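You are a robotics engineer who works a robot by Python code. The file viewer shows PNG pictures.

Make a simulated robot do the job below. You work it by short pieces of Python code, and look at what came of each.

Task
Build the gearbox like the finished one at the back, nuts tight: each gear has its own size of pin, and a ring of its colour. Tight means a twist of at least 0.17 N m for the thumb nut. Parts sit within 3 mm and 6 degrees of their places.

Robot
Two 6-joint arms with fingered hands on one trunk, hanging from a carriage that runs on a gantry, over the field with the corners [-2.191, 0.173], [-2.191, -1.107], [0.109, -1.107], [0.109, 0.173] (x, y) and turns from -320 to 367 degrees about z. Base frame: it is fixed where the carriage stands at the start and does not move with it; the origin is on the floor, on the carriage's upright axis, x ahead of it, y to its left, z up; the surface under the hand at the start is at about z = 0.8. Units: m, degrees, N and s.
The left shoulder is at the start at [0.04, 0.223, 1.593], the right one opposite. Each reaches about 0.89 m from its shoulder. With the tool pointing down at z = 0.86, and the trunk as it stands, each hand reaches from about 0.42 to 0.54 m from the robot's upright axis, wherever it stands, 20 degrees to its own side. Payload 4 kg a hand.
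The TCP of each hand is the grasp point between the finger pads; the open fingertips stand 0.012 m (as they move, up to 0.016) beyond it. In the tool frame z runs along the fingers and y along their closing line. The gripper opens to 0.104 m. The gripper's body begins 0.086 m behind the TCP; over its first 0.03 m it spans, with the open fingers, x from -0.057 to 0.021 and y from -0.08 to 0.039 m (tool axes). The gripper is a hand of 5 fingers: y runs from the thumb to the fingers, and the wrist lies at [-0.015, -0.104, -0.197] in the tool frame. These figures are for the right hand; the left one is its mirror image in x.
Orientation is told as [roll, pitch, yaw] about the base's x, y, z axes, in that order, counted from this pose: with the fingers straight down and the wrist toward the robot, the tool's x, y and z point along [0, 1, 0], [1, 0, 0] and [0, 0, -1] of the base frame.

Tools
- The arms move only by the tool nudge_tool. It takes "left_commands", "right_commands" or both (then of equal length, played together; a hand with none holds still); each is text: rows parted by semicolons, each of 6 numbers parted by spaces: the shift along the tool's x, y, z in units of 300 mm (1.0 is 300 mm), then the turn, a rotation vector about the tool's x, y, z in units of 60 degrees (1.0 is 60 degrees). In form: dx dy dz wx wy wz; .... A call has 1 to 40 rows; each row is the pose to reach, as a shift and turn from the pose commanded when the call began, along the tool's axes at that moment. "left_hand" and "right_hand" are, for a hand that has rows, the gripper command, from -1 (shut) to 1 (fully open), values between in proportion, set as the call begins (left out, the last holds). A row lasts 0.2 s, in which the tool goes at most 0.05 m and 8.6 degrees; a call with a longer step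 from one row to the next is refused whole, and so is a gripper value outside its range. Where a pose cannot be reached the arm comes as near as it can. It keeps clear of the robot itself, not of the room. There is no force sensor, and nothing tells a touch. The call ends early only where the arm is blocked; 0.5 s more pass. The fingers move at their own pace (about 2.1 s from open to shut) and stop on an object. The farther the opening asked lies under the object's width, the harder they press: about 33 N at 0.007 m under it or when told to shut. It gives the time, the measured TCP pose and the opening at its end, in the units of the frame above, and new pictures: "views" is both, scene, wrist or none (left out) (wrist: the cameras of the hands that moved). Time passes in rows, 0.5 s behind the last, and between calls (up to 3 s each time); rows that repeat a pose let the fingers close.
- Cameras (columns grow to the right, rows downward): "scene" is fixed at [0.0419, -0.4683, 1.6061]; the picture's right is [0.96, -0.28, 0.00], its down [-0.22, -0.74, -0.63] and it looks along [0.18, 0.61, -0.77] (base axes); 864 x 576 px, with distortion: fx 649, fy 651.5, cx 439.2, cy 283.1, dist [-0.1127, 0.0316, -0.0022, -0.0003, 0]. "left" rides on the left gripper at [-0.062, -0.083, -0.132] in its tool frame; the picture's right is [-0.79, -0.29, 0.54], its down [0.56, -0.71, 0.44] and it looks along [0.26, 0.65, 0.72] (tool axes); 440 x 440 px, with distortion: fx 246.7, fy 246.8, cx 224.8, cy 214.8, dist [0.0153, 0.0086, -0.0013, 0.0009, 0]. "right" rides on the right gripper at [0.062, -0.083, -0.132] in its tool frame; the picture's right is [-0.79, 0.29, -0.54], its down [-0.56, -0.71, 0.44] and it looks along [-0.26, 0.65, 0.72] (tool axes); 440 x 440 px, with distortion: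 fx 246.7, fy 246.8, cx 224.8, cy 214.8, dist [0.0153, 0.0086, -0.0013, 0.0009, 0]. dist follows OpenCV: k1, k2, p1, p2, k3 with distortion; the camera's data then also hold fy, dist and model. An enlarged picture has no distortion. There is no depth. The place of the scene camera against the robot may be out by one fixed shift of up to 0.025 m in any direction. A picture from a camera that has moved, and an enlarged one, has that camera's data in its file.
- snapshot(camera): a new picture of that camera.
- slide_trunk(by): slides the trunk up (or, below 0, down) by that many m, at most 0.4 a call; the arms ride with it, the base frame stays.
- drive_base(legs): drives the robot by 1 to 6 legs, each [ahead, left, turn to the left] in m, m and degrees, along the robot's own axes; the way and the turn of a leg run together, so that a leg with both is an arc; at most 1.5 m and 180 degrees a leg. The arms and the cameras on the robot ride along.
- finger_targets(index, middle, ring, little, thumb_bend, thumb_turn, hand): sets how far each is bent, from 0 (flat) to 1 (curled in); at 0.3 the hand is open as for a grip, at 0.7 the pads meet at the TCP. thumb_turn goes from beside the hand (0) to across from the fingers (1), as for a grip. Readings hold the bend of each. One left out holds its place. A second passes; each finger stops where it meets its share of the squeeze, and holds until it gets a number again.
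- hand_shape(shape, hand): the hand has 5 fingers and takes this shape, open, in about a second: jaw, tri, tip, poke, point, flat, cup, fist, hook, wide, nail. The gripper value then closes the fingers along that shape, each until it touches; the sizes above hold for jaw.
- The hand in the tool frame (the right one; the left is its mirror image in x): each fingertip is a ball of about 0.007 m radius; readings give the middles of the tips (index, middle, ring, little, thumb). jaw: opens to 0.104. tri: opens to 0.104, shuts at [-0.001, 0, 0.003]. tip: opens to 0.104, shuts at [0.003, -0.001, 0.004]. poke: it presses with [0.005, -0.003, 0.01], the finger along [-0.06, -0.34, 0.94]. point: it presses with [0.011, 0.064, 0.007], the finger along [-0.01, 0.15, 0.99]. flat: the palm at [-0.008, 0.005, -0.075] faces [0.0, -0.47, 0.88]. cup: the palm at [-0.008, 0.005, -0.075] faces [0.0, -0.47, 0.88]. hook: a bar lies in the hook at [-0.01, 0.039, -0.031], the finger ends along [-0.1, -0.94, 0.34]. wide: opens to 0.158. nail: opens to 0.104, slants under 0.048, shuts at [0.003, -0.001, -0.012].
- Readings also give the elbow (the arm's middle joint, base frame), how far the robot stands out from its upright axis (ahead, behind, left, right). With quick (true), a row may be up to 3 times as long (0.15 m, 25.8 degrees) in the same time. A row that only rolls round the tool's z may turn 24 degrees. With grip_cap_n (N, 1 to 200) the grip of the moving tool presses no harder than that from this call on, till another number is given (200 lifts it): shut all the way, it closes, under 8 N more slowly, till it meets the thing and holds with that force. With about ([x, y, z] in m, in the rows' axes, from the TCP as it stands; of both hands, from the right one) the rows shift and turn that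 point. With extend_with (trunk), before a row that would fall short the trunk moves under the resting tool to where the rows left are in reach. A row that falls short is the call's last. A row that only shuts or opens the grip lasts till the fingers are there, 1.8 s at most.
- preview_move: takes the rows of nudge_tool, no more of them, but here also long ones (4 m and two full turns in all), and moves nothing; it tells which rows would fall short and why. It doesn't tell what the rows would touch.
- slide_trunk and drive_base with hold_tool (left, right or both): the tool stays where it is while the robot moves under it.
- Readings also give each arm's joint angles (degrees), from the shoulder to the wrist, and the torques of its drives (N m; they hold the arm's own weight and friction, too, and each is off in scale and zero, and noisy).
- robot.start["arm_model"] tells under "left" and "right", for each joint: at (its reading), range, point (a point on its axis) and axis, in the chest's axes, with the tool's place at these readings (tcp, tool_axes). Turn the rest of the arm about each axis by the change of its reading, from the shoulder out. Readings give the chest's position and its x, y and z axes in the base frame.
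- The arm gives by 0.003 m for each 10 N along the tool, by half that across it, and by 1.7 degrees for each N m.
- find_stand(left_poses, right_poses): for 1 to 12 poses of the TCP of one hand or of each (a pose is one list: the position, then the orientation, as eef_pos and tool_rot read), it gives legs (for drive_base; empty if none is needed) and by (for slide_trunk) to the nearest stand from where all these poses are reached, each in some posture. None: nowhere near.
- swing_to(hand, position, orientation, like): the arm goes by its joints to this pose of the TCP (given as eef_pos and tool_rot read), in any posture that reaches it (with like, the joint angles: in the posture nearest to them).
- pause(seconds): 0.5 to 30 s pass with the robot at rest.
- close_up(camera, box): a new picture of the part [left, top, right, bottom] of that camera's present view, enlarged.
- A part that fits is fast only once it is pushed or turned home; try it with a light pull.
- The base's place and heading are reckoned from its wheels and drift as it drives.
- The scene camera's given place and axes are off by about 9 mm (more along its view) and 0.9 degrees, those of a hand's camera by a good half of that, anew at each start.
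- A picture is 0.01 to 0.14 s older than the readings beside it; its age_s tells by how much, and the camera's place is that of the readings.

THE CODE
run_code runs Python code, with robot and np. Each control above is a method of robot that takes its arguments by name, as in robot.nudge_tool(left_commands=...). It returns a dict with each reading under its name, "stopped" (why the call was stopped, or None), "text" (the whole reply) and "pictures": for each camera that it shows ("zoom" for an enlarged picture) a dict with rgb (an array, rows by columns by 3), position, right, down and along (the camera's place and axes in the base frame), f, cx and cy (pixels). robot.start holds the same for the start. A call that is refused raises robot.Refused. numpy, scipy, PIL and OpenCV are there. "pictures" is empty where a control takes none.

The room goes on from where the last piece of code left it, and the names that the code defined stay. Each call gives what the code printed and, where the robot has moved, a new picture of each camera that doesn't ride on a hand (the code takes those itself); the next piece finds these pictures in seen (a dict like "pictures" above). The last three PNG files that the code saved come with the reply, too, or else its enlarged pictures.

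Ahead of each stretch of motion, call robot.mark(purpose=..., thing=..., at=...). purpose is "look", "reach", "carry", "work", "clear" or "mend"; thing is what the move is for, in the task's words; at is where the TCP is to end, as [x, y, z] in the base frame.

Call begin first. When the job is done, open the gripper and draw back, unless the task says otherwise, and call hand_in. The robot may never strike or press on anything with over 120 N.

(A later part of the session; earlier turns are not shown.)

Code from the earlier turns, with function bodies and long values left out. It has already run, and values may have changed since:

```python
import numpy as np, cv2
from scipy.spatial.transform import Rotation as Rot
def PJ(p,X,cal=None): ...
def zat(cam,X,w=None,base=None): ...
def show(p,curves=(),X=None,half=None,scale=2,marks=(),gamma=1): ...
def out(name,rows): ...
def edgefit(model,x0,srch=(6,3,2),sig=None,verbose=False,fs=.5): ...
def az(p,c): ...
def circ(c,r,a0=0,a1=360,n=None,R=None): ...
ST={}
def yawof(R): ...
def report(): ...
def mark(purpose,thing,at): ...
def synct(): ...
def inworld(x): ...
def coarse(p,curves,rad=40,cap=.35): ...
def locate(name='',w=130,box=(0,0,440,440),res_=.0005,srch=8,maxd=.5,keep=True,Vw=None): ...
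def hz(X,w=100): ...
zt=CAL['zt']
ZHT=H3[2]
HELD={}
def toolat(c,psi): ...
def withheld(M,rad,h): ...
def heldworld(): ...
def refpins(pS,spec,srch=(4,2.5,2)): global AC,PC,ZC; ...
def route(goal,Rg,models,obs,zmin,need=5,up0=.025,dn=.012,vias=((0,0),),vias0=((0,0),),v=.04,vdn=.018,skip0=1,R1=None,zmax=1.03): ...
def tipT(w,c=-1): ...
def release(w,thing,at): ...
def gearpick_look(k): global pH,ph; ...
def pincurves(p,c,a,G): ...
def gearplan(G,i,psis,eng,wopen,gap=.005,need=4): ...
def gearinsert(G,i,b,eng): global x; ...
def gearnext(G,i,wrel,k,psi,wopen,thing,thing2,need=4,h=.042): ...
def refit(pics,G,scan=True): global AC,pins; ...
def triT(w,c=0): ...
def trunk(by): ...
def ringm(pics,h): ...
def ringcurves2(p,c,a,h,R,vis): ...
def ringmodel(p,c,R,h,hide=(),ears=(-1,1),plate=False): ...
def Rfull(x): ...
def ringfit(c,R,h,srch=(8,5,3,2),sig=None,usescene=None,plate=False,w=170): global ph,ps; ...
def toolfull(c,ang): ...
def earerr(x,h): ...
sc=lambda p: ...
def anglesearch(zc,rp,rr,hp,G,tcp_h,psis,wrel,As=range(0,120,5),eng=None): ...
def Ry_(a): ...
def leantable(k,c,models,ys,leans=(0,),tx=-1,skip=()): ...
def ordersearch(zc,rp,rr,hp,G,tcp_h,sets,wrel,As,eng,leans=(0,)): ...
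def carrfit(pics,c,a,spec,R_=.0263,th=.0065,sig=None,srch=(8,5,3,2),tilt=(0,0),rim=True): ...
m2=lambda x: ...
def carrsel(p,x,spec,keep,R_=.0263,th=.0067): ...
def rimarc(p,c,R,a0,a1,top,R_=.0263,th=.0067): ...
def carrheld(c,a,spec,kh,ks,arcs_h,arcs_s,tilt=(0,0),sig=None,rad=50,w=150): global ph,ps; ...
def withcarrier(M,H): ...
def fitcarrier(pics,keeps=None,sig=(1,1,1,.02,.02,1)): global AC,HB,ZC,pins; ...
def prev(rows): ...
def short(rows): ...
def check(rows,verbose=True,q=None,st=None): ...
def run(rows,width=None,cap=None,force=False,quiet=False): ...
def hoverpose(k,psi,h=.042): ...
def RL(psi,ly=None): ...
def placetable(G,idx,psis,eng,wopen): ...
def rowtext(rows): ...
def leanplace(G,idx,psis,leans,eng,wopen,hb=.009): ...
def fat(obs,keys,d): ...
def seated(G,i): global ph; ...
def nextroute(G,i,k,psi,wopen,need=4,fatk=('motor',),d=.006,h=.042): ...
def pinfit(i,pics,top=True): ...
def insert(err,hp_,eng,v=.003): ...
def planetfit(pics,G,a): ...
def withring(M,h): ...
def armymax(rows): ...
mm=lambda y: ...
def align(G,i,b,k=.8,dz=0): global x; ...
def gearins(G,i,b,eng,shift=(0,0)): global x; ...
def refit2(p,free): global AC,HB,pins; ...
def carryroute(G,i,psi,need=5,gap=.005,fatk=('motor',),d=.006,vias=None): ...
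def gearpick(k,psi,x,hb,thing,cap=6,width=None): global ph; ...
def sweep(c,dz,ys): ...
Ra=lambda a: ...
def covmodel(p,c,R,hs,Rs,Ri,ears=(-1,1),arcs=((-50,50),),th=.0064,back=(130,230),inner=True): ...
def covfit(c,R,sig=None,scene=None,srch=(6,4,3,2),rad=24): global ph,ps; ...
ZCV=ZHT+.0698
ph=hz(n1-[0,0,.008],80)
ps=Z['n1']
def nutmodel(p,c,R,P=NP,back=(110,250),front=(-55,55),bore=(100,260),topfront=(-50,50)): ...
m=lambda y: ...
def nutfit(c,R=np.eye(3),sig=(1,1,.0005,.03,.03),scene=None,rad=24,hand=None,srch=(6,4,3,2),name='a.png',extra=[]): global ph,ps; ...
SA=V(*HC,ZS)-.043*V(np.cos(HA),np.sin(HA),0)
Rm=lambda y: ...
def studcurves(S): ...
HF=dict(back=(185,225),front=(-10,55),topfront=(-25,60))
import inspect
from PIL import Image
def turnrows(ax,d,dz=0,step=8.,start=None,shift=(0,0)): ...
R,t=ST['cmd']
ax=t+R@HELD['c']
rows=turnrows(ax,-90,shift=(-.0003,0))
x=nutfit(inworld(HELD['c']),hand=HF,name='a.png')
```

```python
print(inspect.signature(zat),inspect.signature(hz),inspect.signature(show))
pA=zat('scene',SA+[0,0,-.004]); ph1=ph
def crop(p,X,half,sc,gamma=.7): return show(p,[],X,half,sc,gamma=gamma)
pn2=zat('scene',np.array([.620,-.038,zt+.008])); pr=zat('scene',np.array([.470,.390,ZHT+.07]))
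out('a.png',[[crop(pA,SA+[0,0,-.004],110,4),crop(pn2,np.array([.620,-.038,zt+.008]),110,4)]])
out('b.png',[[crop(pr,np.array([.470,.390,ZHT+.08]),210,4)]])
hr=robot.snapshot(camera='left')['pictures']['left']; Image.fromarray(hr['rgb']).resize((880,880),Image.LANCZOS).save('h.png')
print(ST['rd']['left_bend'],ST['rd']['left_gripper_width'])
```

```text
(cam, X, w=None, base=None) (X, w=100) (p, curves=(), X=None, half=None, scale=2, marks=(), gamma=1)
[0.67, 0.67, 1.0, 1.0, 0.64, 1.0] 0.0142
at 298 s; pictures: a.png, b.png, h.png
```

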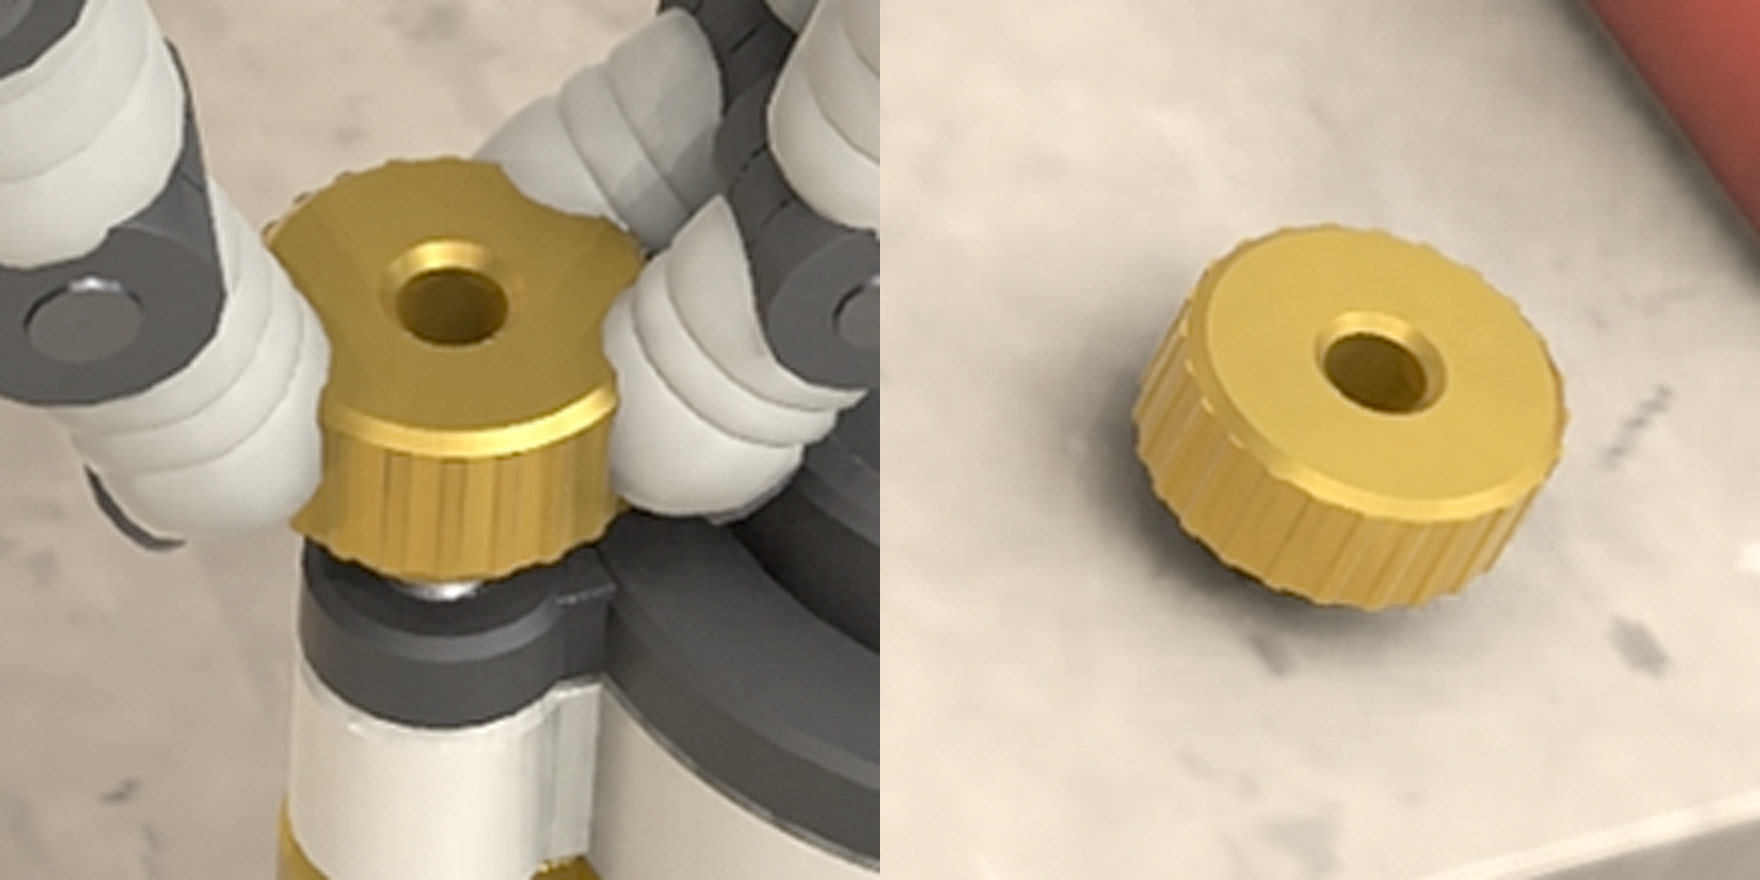

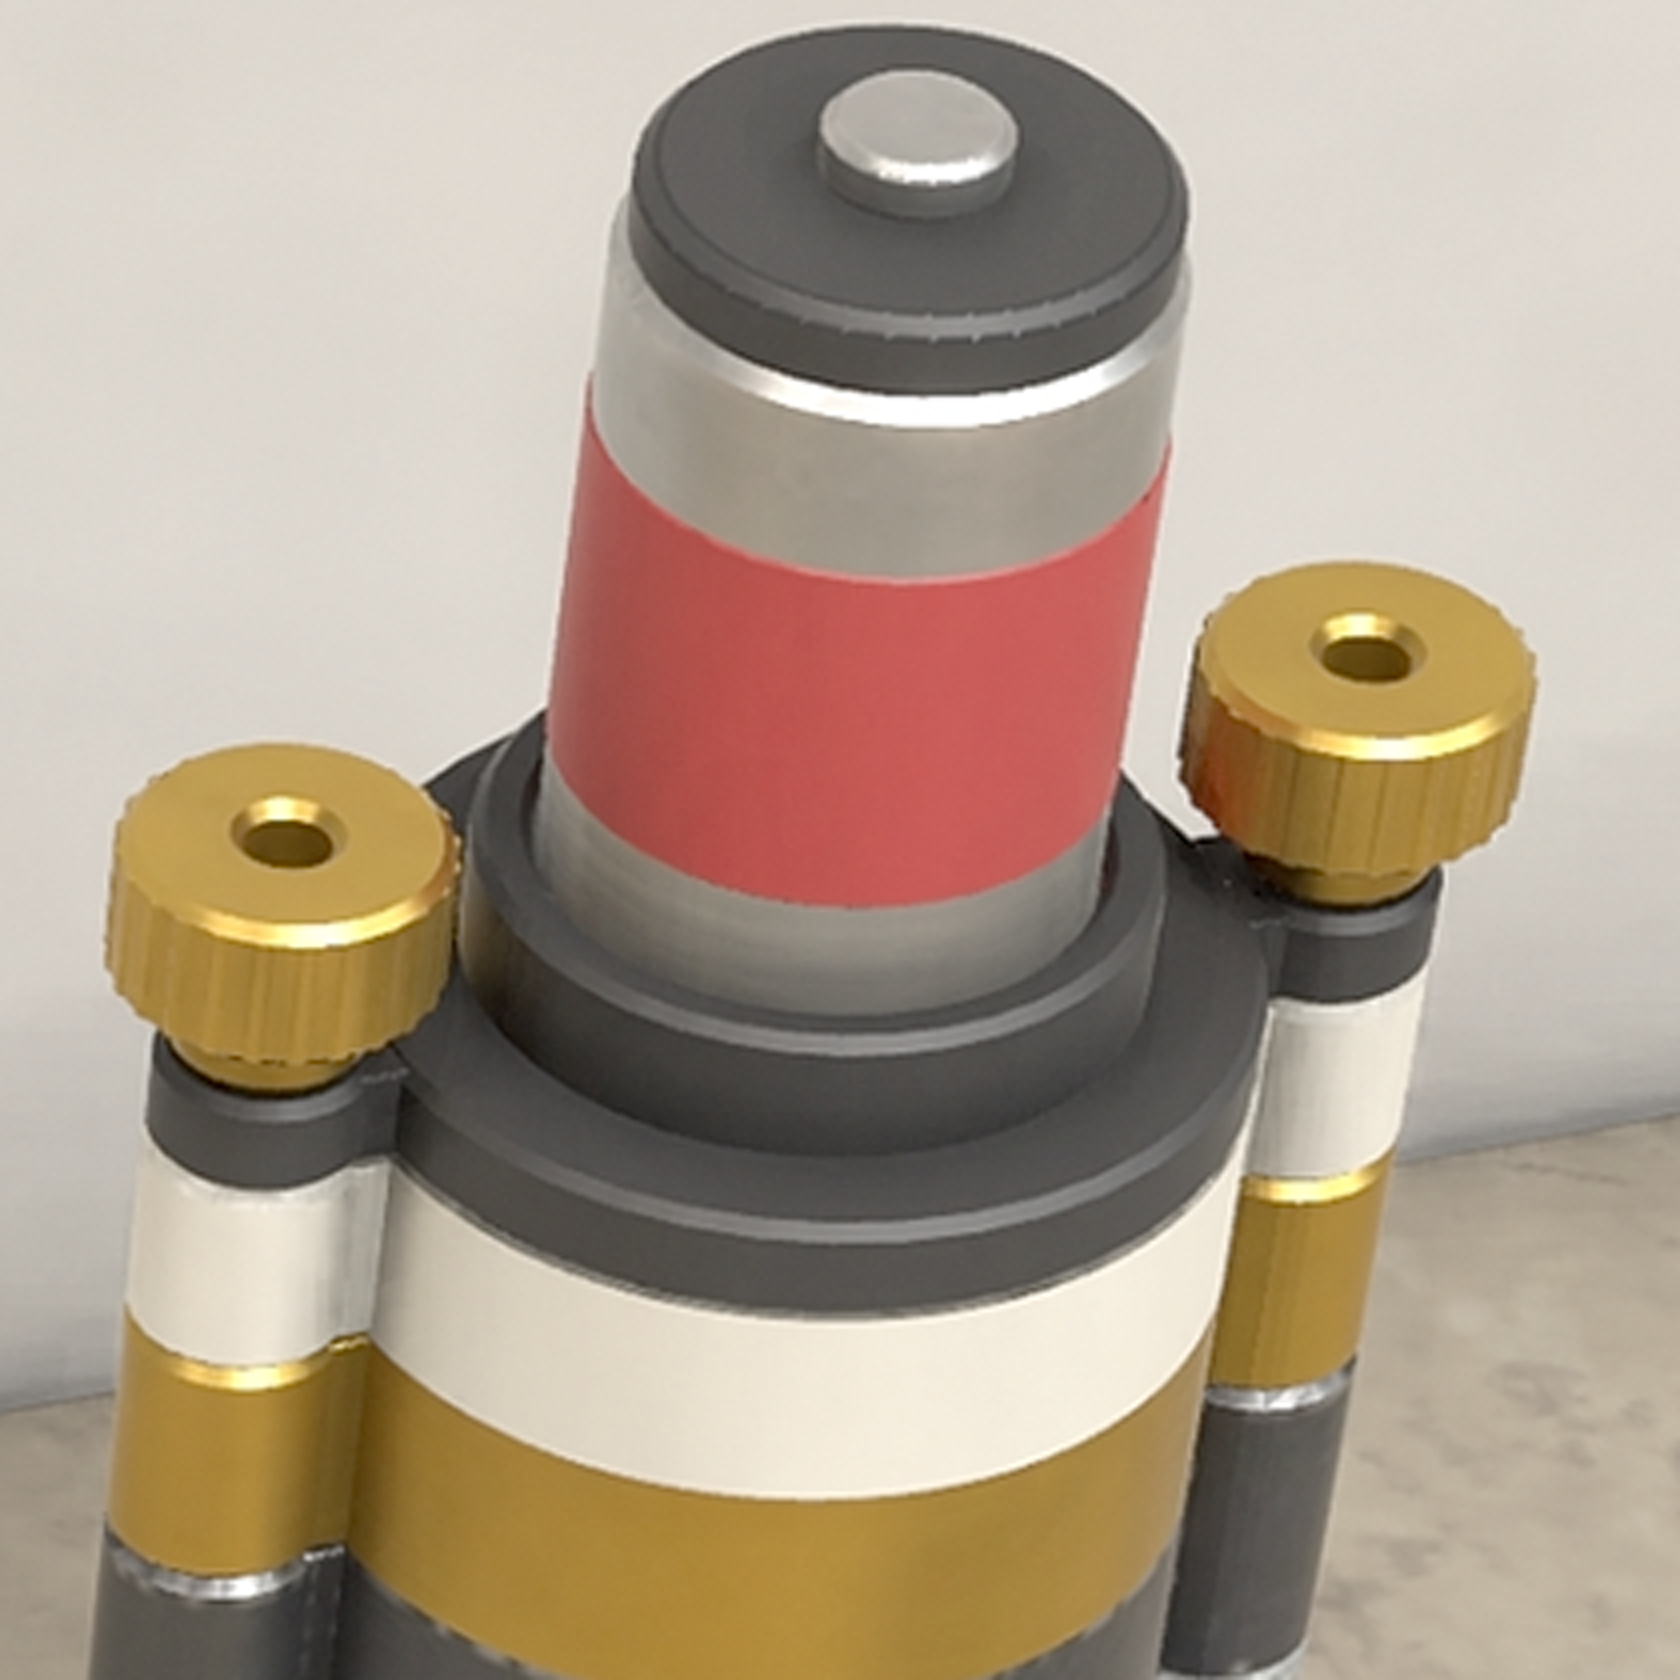

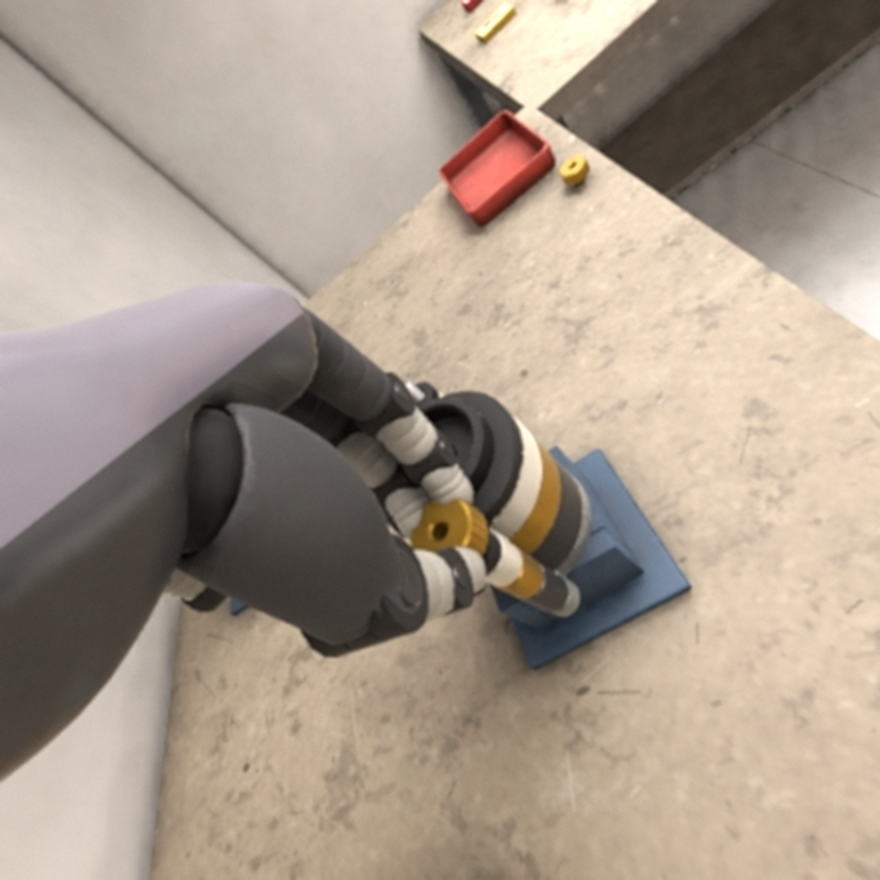

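```python
from scipy.ndimage import map_coordinates, gaussian_filter1d
def unwrapnut(p,c,a0,a1,r=.0124,d0=.002,d1=.0135,da=.25):
    A=np.arange(a0,a1,da); D=np.arange(-.001+0*d0,d1,.0001)
    X=np.stack([c[0]+r*np.cos(np.radians(A))[None,:]+0*D[:,None],c[1]+r*np.sin(np.radians(A))[None,:]+0*D[:,None],c[2]-D[:,None]+0*A[None,:]],-1)
    uv=np.array([PJ(p,q) for q in X.reshape(-1,3)]) if PJ(p,X.reshape(-1,3)[:2]).shape!=(2,2) else PJ(p,X.reshape(-1,3))
    im=np.stack([map_coordinates(p['rgb'][...,k].astype(float),[uv[:,1],uv[:,0]],order=1).reshape(X.shape[:2]) for k in range(3)],-1)
    return A,D,im
def phase(p,c,a0,a1):
    A,D,im=unwrapnut(p,c,a0,a1); g=im[(D>.003)&(D<.009)].mean((0,2)); g=g-gaussian_filter1d(g,24); w=np.hanning(len(g))
    z=[(g*w*np.exp(-1j*np.radians(A)*24*k)).sum()/w.sum() for k in (1,2)]
    return -np.degrees(np.angle(z[0]))/24%15,abs(z[0]),-np.degrees(np.angle(z[1]))/48%7.5,abs(z[1]),im
LOG=[]
def nlog(x):
    c=x[:3]; a=az(ph,c); b=az(ps,c); P1=phase(ph,c,a-15,a+55); P2=phase(ps,c,b-35,b+35); y=yawof(ST['true'][0])
    LOG.append(dict(x=x,ph=ph,ps=ps,yaw=y,true=ST['true'],i1=P1[4],i2=P2[4]))
    print('yaw %.1f az hand %.0f scene %.0f'%(y,a,b),'hand phase',np.round(P1[:4],2),'scene phase',np.round(P2[:4],2))
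x=nutfit(x[:3],hand=dict(back=None,front=(-10,55),topfront=(-15,45)),scene=dict(back=(170,215),front=(-35,30),topfront=(-30,35)),name='a.png'); nlog(x)
Image.fromarray(np.hstack([LOG[-1]['i1'],LOG[-1]['i2']]).astype(np.uint8)).resize((1680,435),Image.LANCZOS).save('b.png')
```

```text
median res px 0.14
nut [0.2649 0.1314 0.9636] [-0.19  0.03] in tool [ 0.19 -0.09 -2.73] top-ZHT 92.03
yaw -0.4 az hand -144 scene -111 hand phase [2.3  5.17 6.56 1.23] scene phase [4.27 2.97 5.26 1.44]
at 298 s; pictures: a.png, b.png
```

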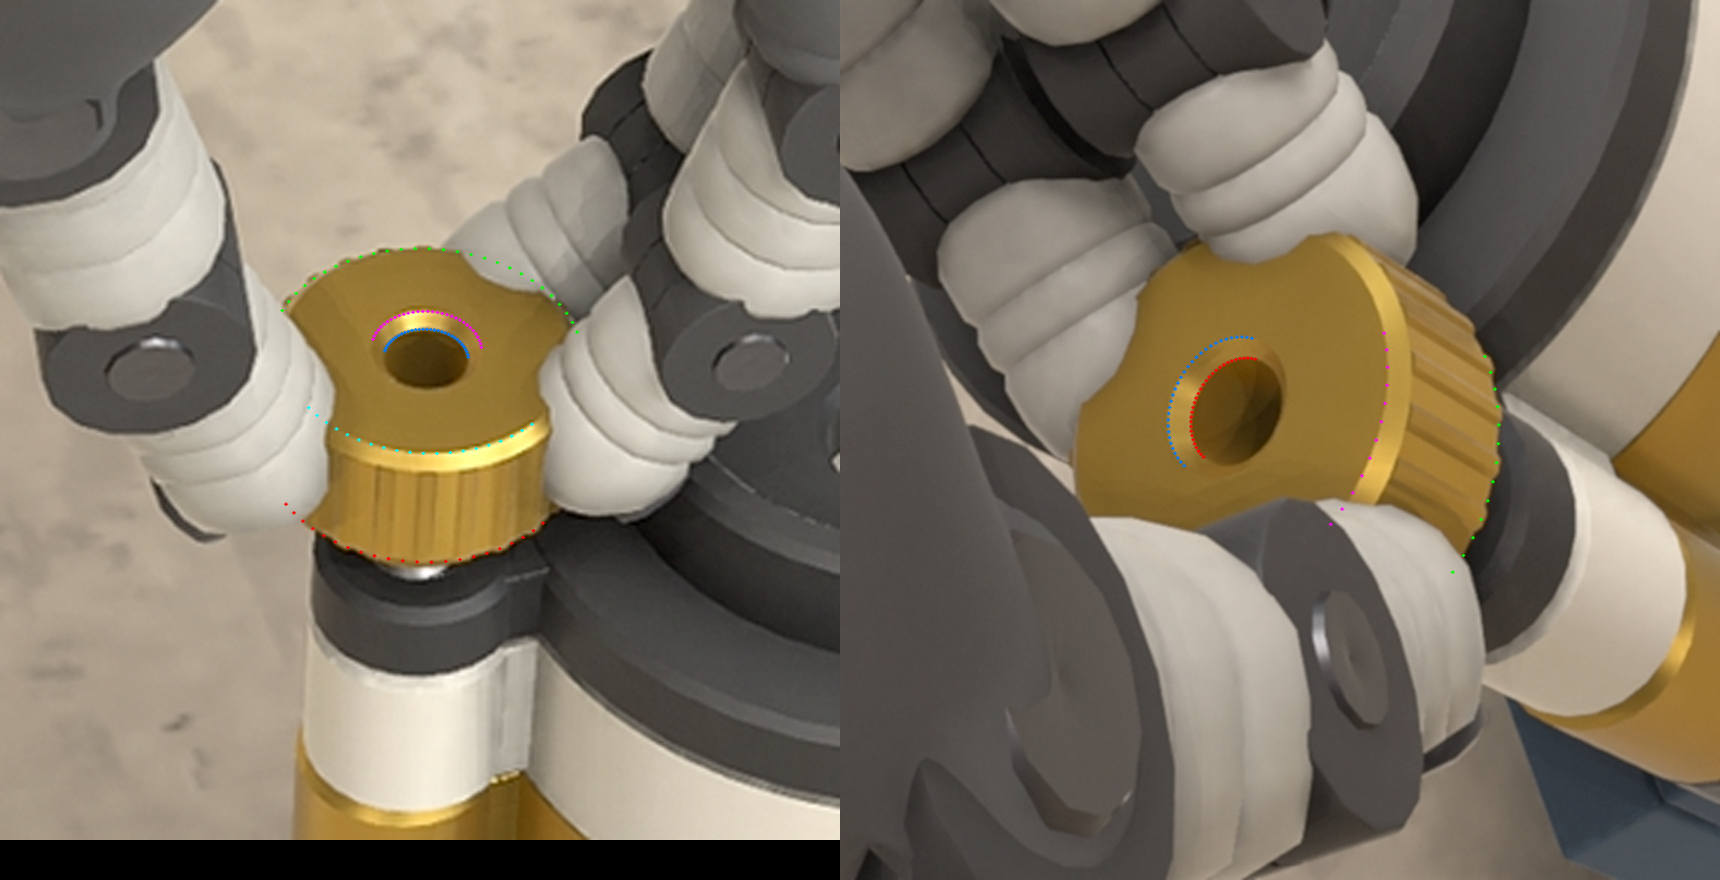

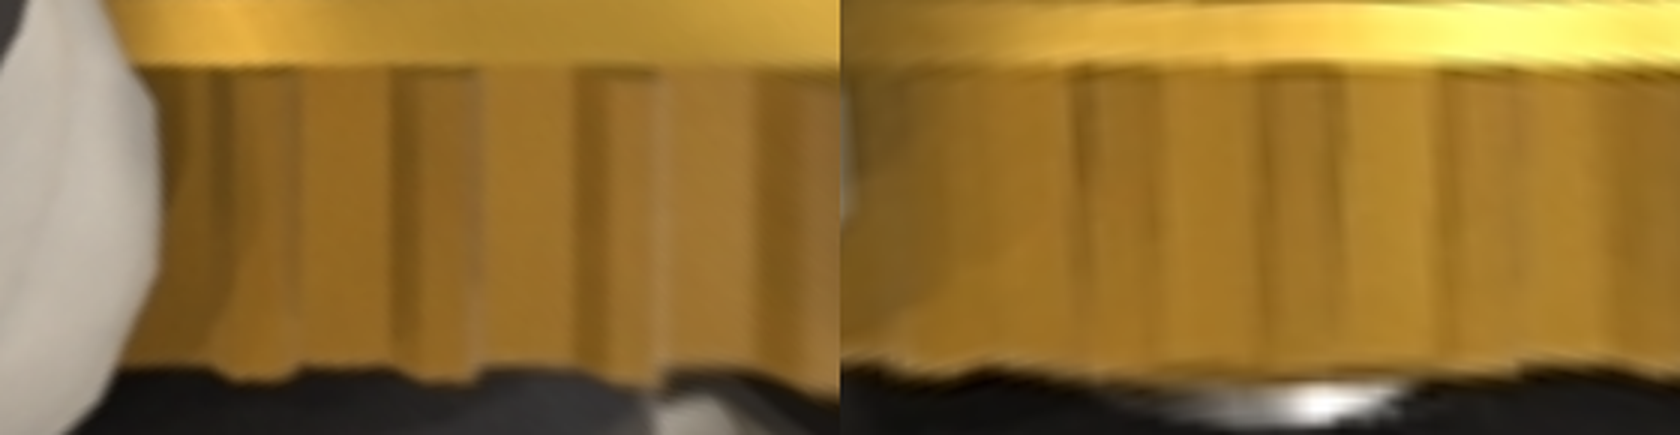

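```python
R,t=ST['cmd']; HELD['c']=np.array([.0002,-.0001,-.0027])
ax=t+R@HELD['c']; rows=turnrows(ax,-52.5,dz=-.0008,shift=(-.0001,0))
mark('work','thumb nut',rows[-1][1])
run(rows)
locate('',keep=False)
HN=dict(back=None,front=(-10,55),topfront=(-15,45))
x=nutfit(x[:3],hand=HN,name='a.png'); nlog(x); print(ST['rd']['left_joint torques'],ST['rd']['left_fingertips'])
Image.fromarray(np.vstack([np.hstack([L['i1'],L['i2']]) for L in LOG[-2:]]).astype(np.uint8)).resize((1120,580),Image.LANCZOS).save('b.png')
```

```text
rows 8 margin 16 sv 0.080 err 0.0000 maxdq 10 elbow zmin 1.25 ymax 0.34 [-49.  46. 123.  47. -30. -26.] clear (0.105, 'wrist-studA')
   shoulder min 16.9
t=300.4 tcp [0.2647 0.1315 0.9597] rpy [  0.3   -1.7  -52.32] meas-cmd mm [ 0.8  0.7 -0.8] deg [ 0.12 -0.26  0.59] w 0.014
locate  504 med 0.029 sd 0.05 tcp [0.265  0.1309 0.9607] [  0.36  -1.75 -52.27] true-read [ 0.54 -0.72  0.23] true-cmd [1.19 0.12 0.25] [ 0.11 -0.34  0.65]
median res px 0.11
nut [0.265  0.1313 0.9635] [-0.11  0.21] in tool [ 0.22 -0.19 -2.77] top-ZHT 91.86
yaw -52.3 az hand 164 scene -111 hand phase [11.3   3.5   0.64  1.27] scene phase [14.13  4.32  3.61  1.03]
[-0.38, 7.76, -0.38, 4.92, -0.73, 1.13, -0.06] [[-0.007, 0.0127, 0.0025], [0.0104, 0.0111, 0.0036], [0.0266, -0.0058, -0.0647], [0.0435, -0.0066, -0.0705], [-0.0007, -0.0146, 0.0023]]
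at 300 s; pictures: scene, a.png, b.png
```

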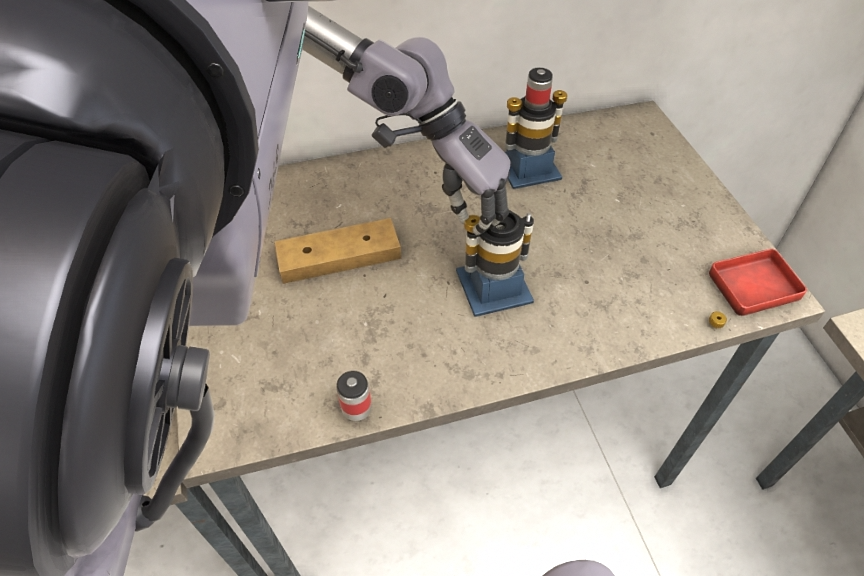

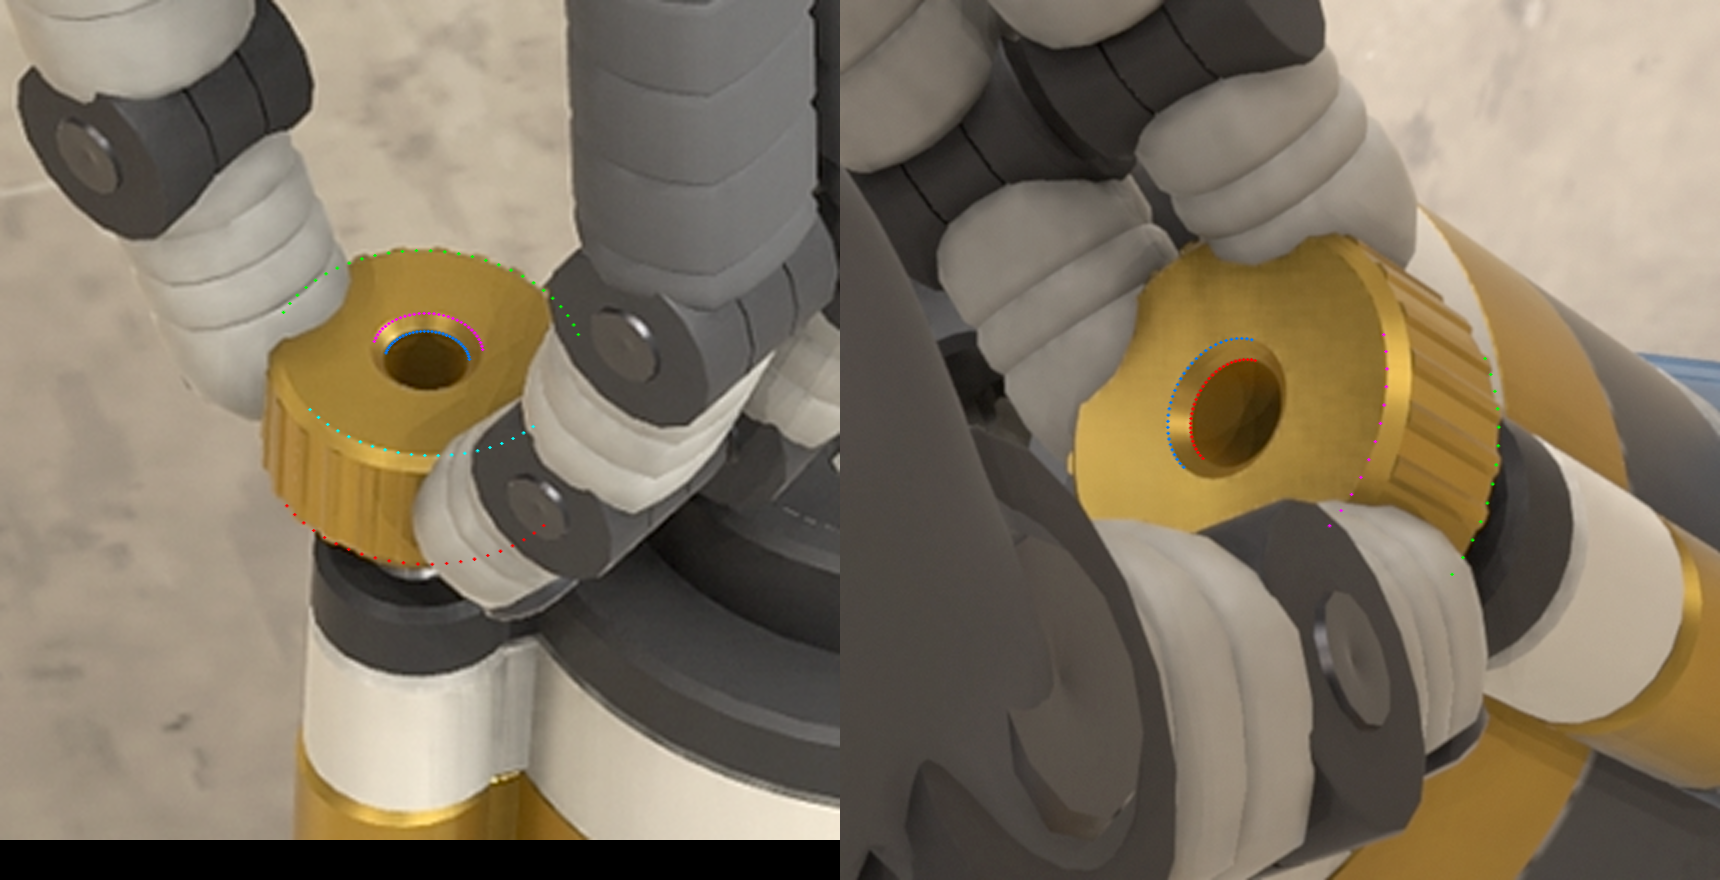

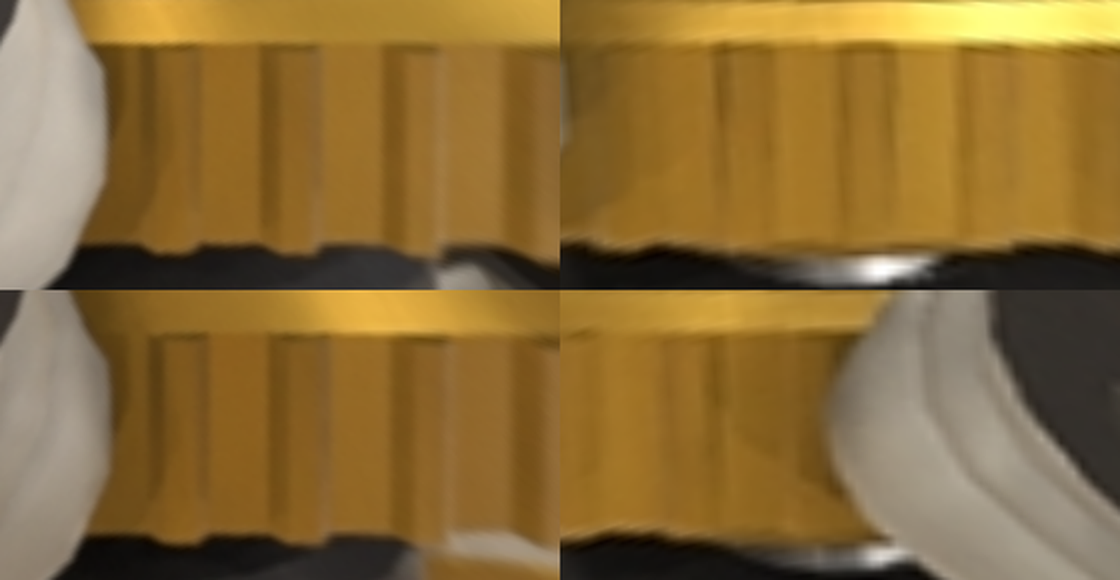

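```python
R,t=ST['cmd']
ax=t+R@HELD['c']; rows=turnrows(ax,-90,dz=-.0001,shift=(-.0001,0))
print(prev(rows)); w=check(rows,True)
mark('work','thumb nut',rows[-1][1])
run(rows,quiet=True); report()
locate('',keep=False)
x=nutfit(x[:3],hand=HN,name='a.png'); nlog(x); print(ST['rd']['left_joint torques'],ST['rd']['left_fingertips'],ST['rd']['left_joint angles'])
Image.fromarray(np.vstack([np.hstack([L['i1'],L['i2']]) for L in LOG[-3:]]).astype(np.uint8)).resize((1120,870),Image.LANCZOS).save('b.png')
```

```text
every row is in reach
left fingertips at the last pose, as now bent (base frame): [[0.251, 0.128, 0.957], [0.262, 0.115, 0.956], [0.287, 0.113, 1.024], [0.298, 0.102, 1.029], [0.276, 0.139, 0.957]]
rows 13 margin 7 sv 0.067 err 0.0000 maxdq 11 elbow zmin 1.21 ymax 0.36 [ -16.   34.  110.   68. -108. -112.] clear (0.097, 'wrist-socket')
   shoulder min 33.6
t=303.3 tcp [0.2653 0.1327 0.9604] rpy [   0.3    -1.8  -142.72] meas-cmd mm [1.8 1.6 0. ] deg [-0.32 -0.04  0.19] w 0.0139
locate  670 med 0.037 sd 0.05 tcp [0.2645 0.131  0.9607] [   0.37   -1.71 -142.21] true-read [-0.73 -1.36  0.16] true-cmd [ 0.94 -0.15  0.31] [-0.32 -0.16  0.71]
median res px 0.14
nut [0.2649 0.1306 0.9634] [ 0.24 -0.11] in tool [ 0.53 -0.05 -2.75] top-ZHT 91.82
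yaw -142.2 az hand 74 scene -111 hand phase [9.87 3.8  5.8  2.31] scene phase [6.07 8.77 0.62 3.58]
[4.19, 7.98, -0.44, 5.13, 0.23, -0.16, -0.14] [[-0.0065, 0.0127, 0.0032], [0.01, 0.0116, 0.0042], [0.0266, -0.0058, -0.0647], [0.0435, -0.0066, -0.0705], [0.0015, -0.0141, 0.0012]] [-15.7, 34.0, 0.0, 109.5, 68.3, -107.3, -112.2]
Traceback (most recent call last):
  File "code209", line 8, in <module>
    Image.fromarray(np.vstack([np.hstack([L['i1'],L['i2']]) for L in LOG[-3:]]).astype(np.uint8)).resize((1120,870),Image.LANCZOS).save('b.png')
                    ~~~~~~~~~^^^^^^^^^^^^^^^^^^^^^^^^^^^^^^^^^^^^^^^^^^^^^^^^^^
ValueError: all the input array dimensions except for the concatenation axis must match exactly, but along dimension 1, the array at index 0 has size 560 and the array at index 2 has size 561
at 303 s; pictures: scene, a.png
```

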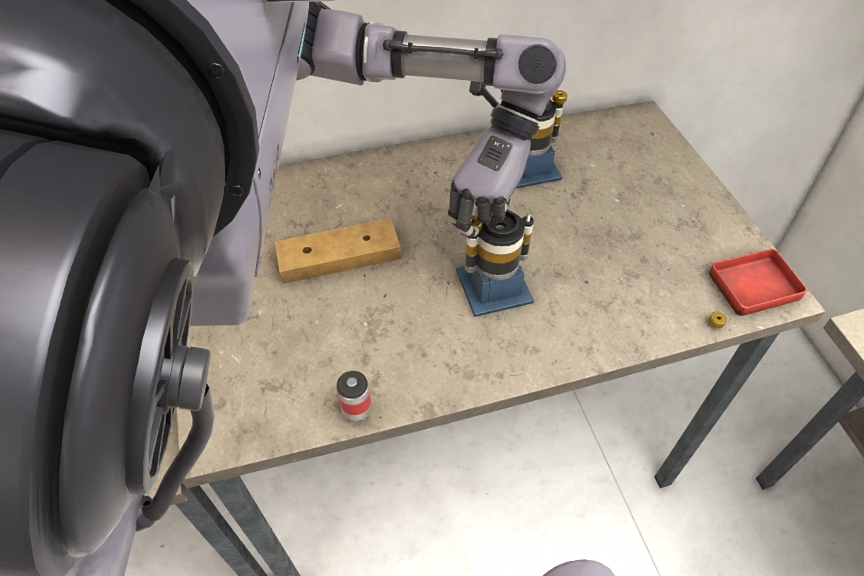

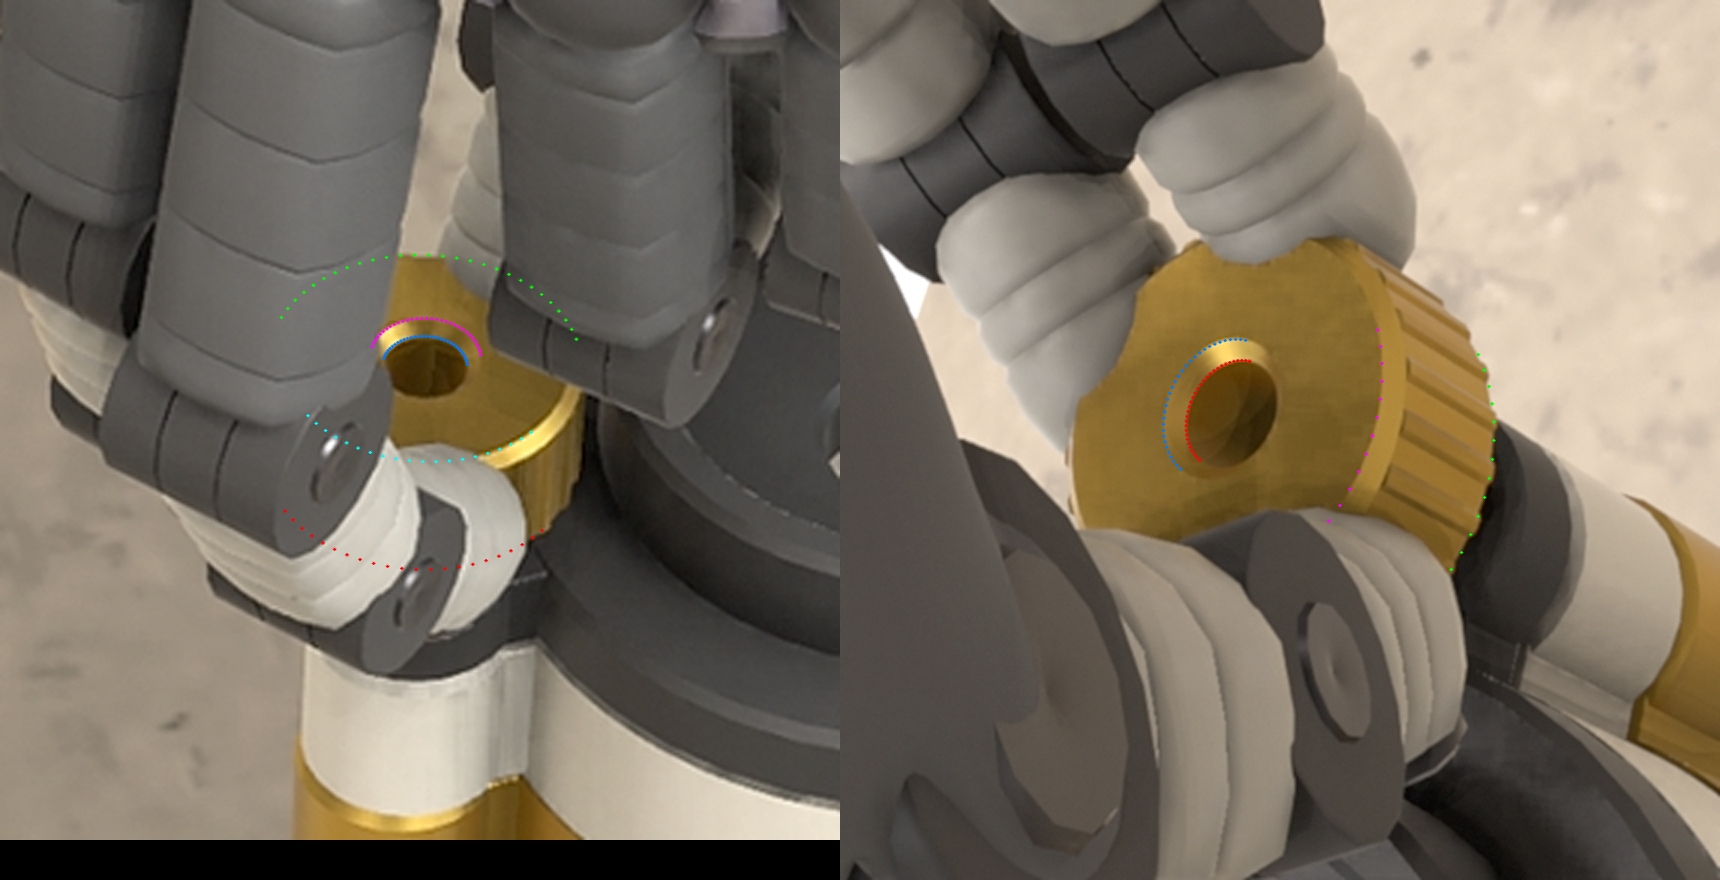

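```python
c0=np.array([.2649,.1314,.9636])
def scenez(p,c0=c0,**kw):
    kw=dict(dict(back=None,front=None,topfront=None,bore=(120,240)),**kw)
    m=lambda x:[(p,q) for q in nutmodel(p,c0+[x[0],0,x[1]],np.eye(3),**kw)]
    x=np.zeros(2); d=coarse(p,[q for _,q in m(x)],22); 
    J=np.c_[PJ(p,c0+[.001,0,0])-PJ(p,c0),PJ(p,c0+[0,0,.001])-PJ(p,c0)]; x=np.linalg.solve(J,d)*1e-3
    x=edgefit(m,x,srch=(3,2,1.5),sig=[1,1],verbose=False); return x*1e3,(c0[2]+x[1]-ZHT)*1e3
for L in LOG: print(round(L['yaw'],1),scenez(L['ps']))
out('a.png',[[show(L['ps'],nutmodel(L['ps'],c0,np.eye(3),back=None,front=None,topfront=None)+[circ(np.r_[SA[:2],ZCV-.008],.0085,-170,-60)],c0-[0,0,.008],70,4,gamma=.8) for L in LOG]])
```

```text
-0.4 (array([ 0.0202, -0.0051]), np.float64(91.99496846420885))
-52.3 (array([ 0.7243, -2.2315]), np.float64(89.76854342476148))
-142.2 (array([ 0.4773, -3.2848]), np.float64(88.715231762025))
at 303 s; pictures: a.png
```

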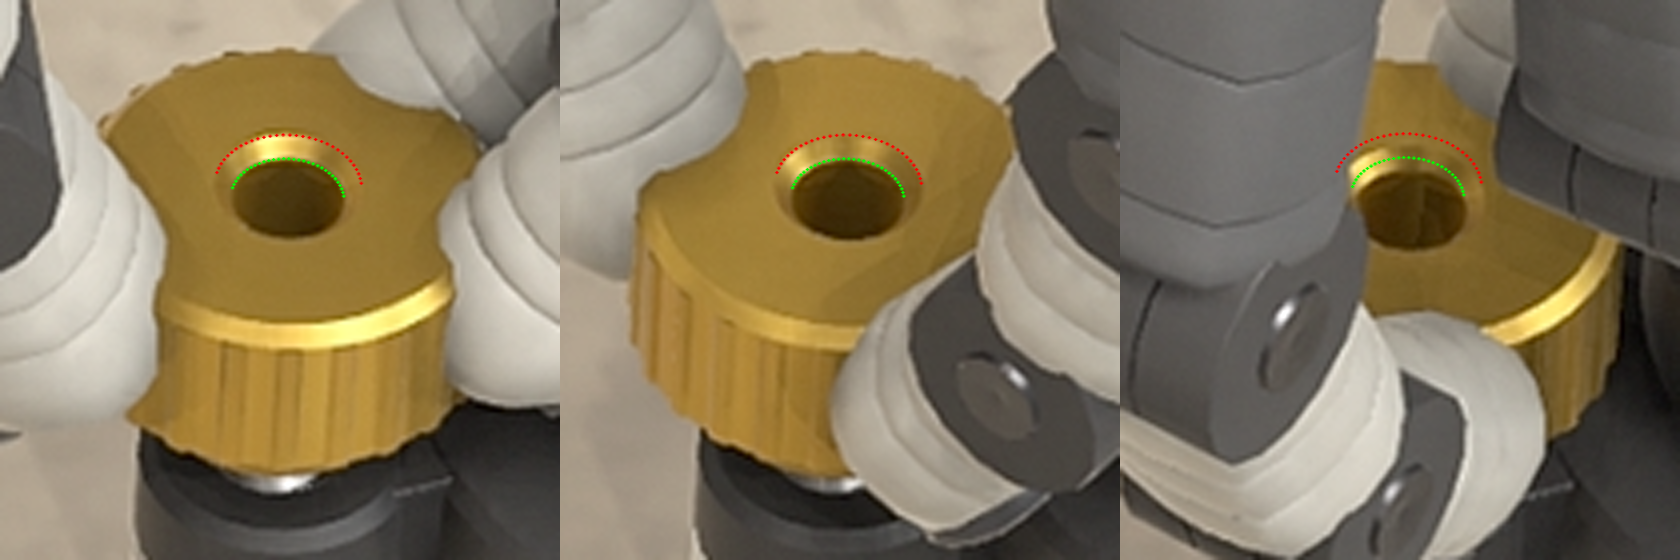

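```python
R,t=ST['cmd']
mark('work','thumb nut',t+[0,0,.0025])
run([(R,t+[0,0,.0012]),(R,t+[0,0,.0025])],quiet=True); report()
locate('',keep=False)
x=nutfit(x[:3],hand=HN,name='a.png'); nlog(x); print(ST['rd']['left_joint torques'],ST['rd']['left_fingertips'])
out('b.png',[[show(L['ps'],nutmodel(L['ps'],c0,np.eye(3),back=None,front=None,topfront=None),c0-[0,0,.008],70,4,gamma=.8) for L in LOG[-3:]]])
```

```text
t=303.8 tcp [0.2652 0.1322 0.9608] rpy [   0.1    -2.   -142.62] meas-cmd mm [ 1.7  1.1 -2.1] deg [-0.28  0.24  0.28] w 0.0142
locate  746 med 0.027 sd 0.04 tcp [0.2645 0.1306 0.9609] [   0.25   -1.95 -142.71] true-read [-0.2  -1.99  0.3 ] true-cmd [ 0.98 -0.5  -1.98] [-0.37  0.11  0.2 ]
median res px 0.19
nut [0.2648 0.1305 0.9634] [ 0.28 -0.26] in tool [ 0.27 -0.12 -2.51] top-ZHT 91.78
yaw -142.7 az hand 74 scene -111 hand phase [9.5  4.09 5.85 2.07] scene phase [6.21 8.52 0.9  3.84]
[3.78, 8.87, -0.42, 6.2, 0.85, -0.49, -0.01] [[-0.0065, 0.0127, 0.0032], [0.01, 0.0116, 0.0042], [0.0266, -0.0058, -0.0647], [0.0435, -0.0066, -0.0705], [-0.0004, -0.0151, 0.0023]]
at 304 s; pictures: scene, a.png, b.png
```

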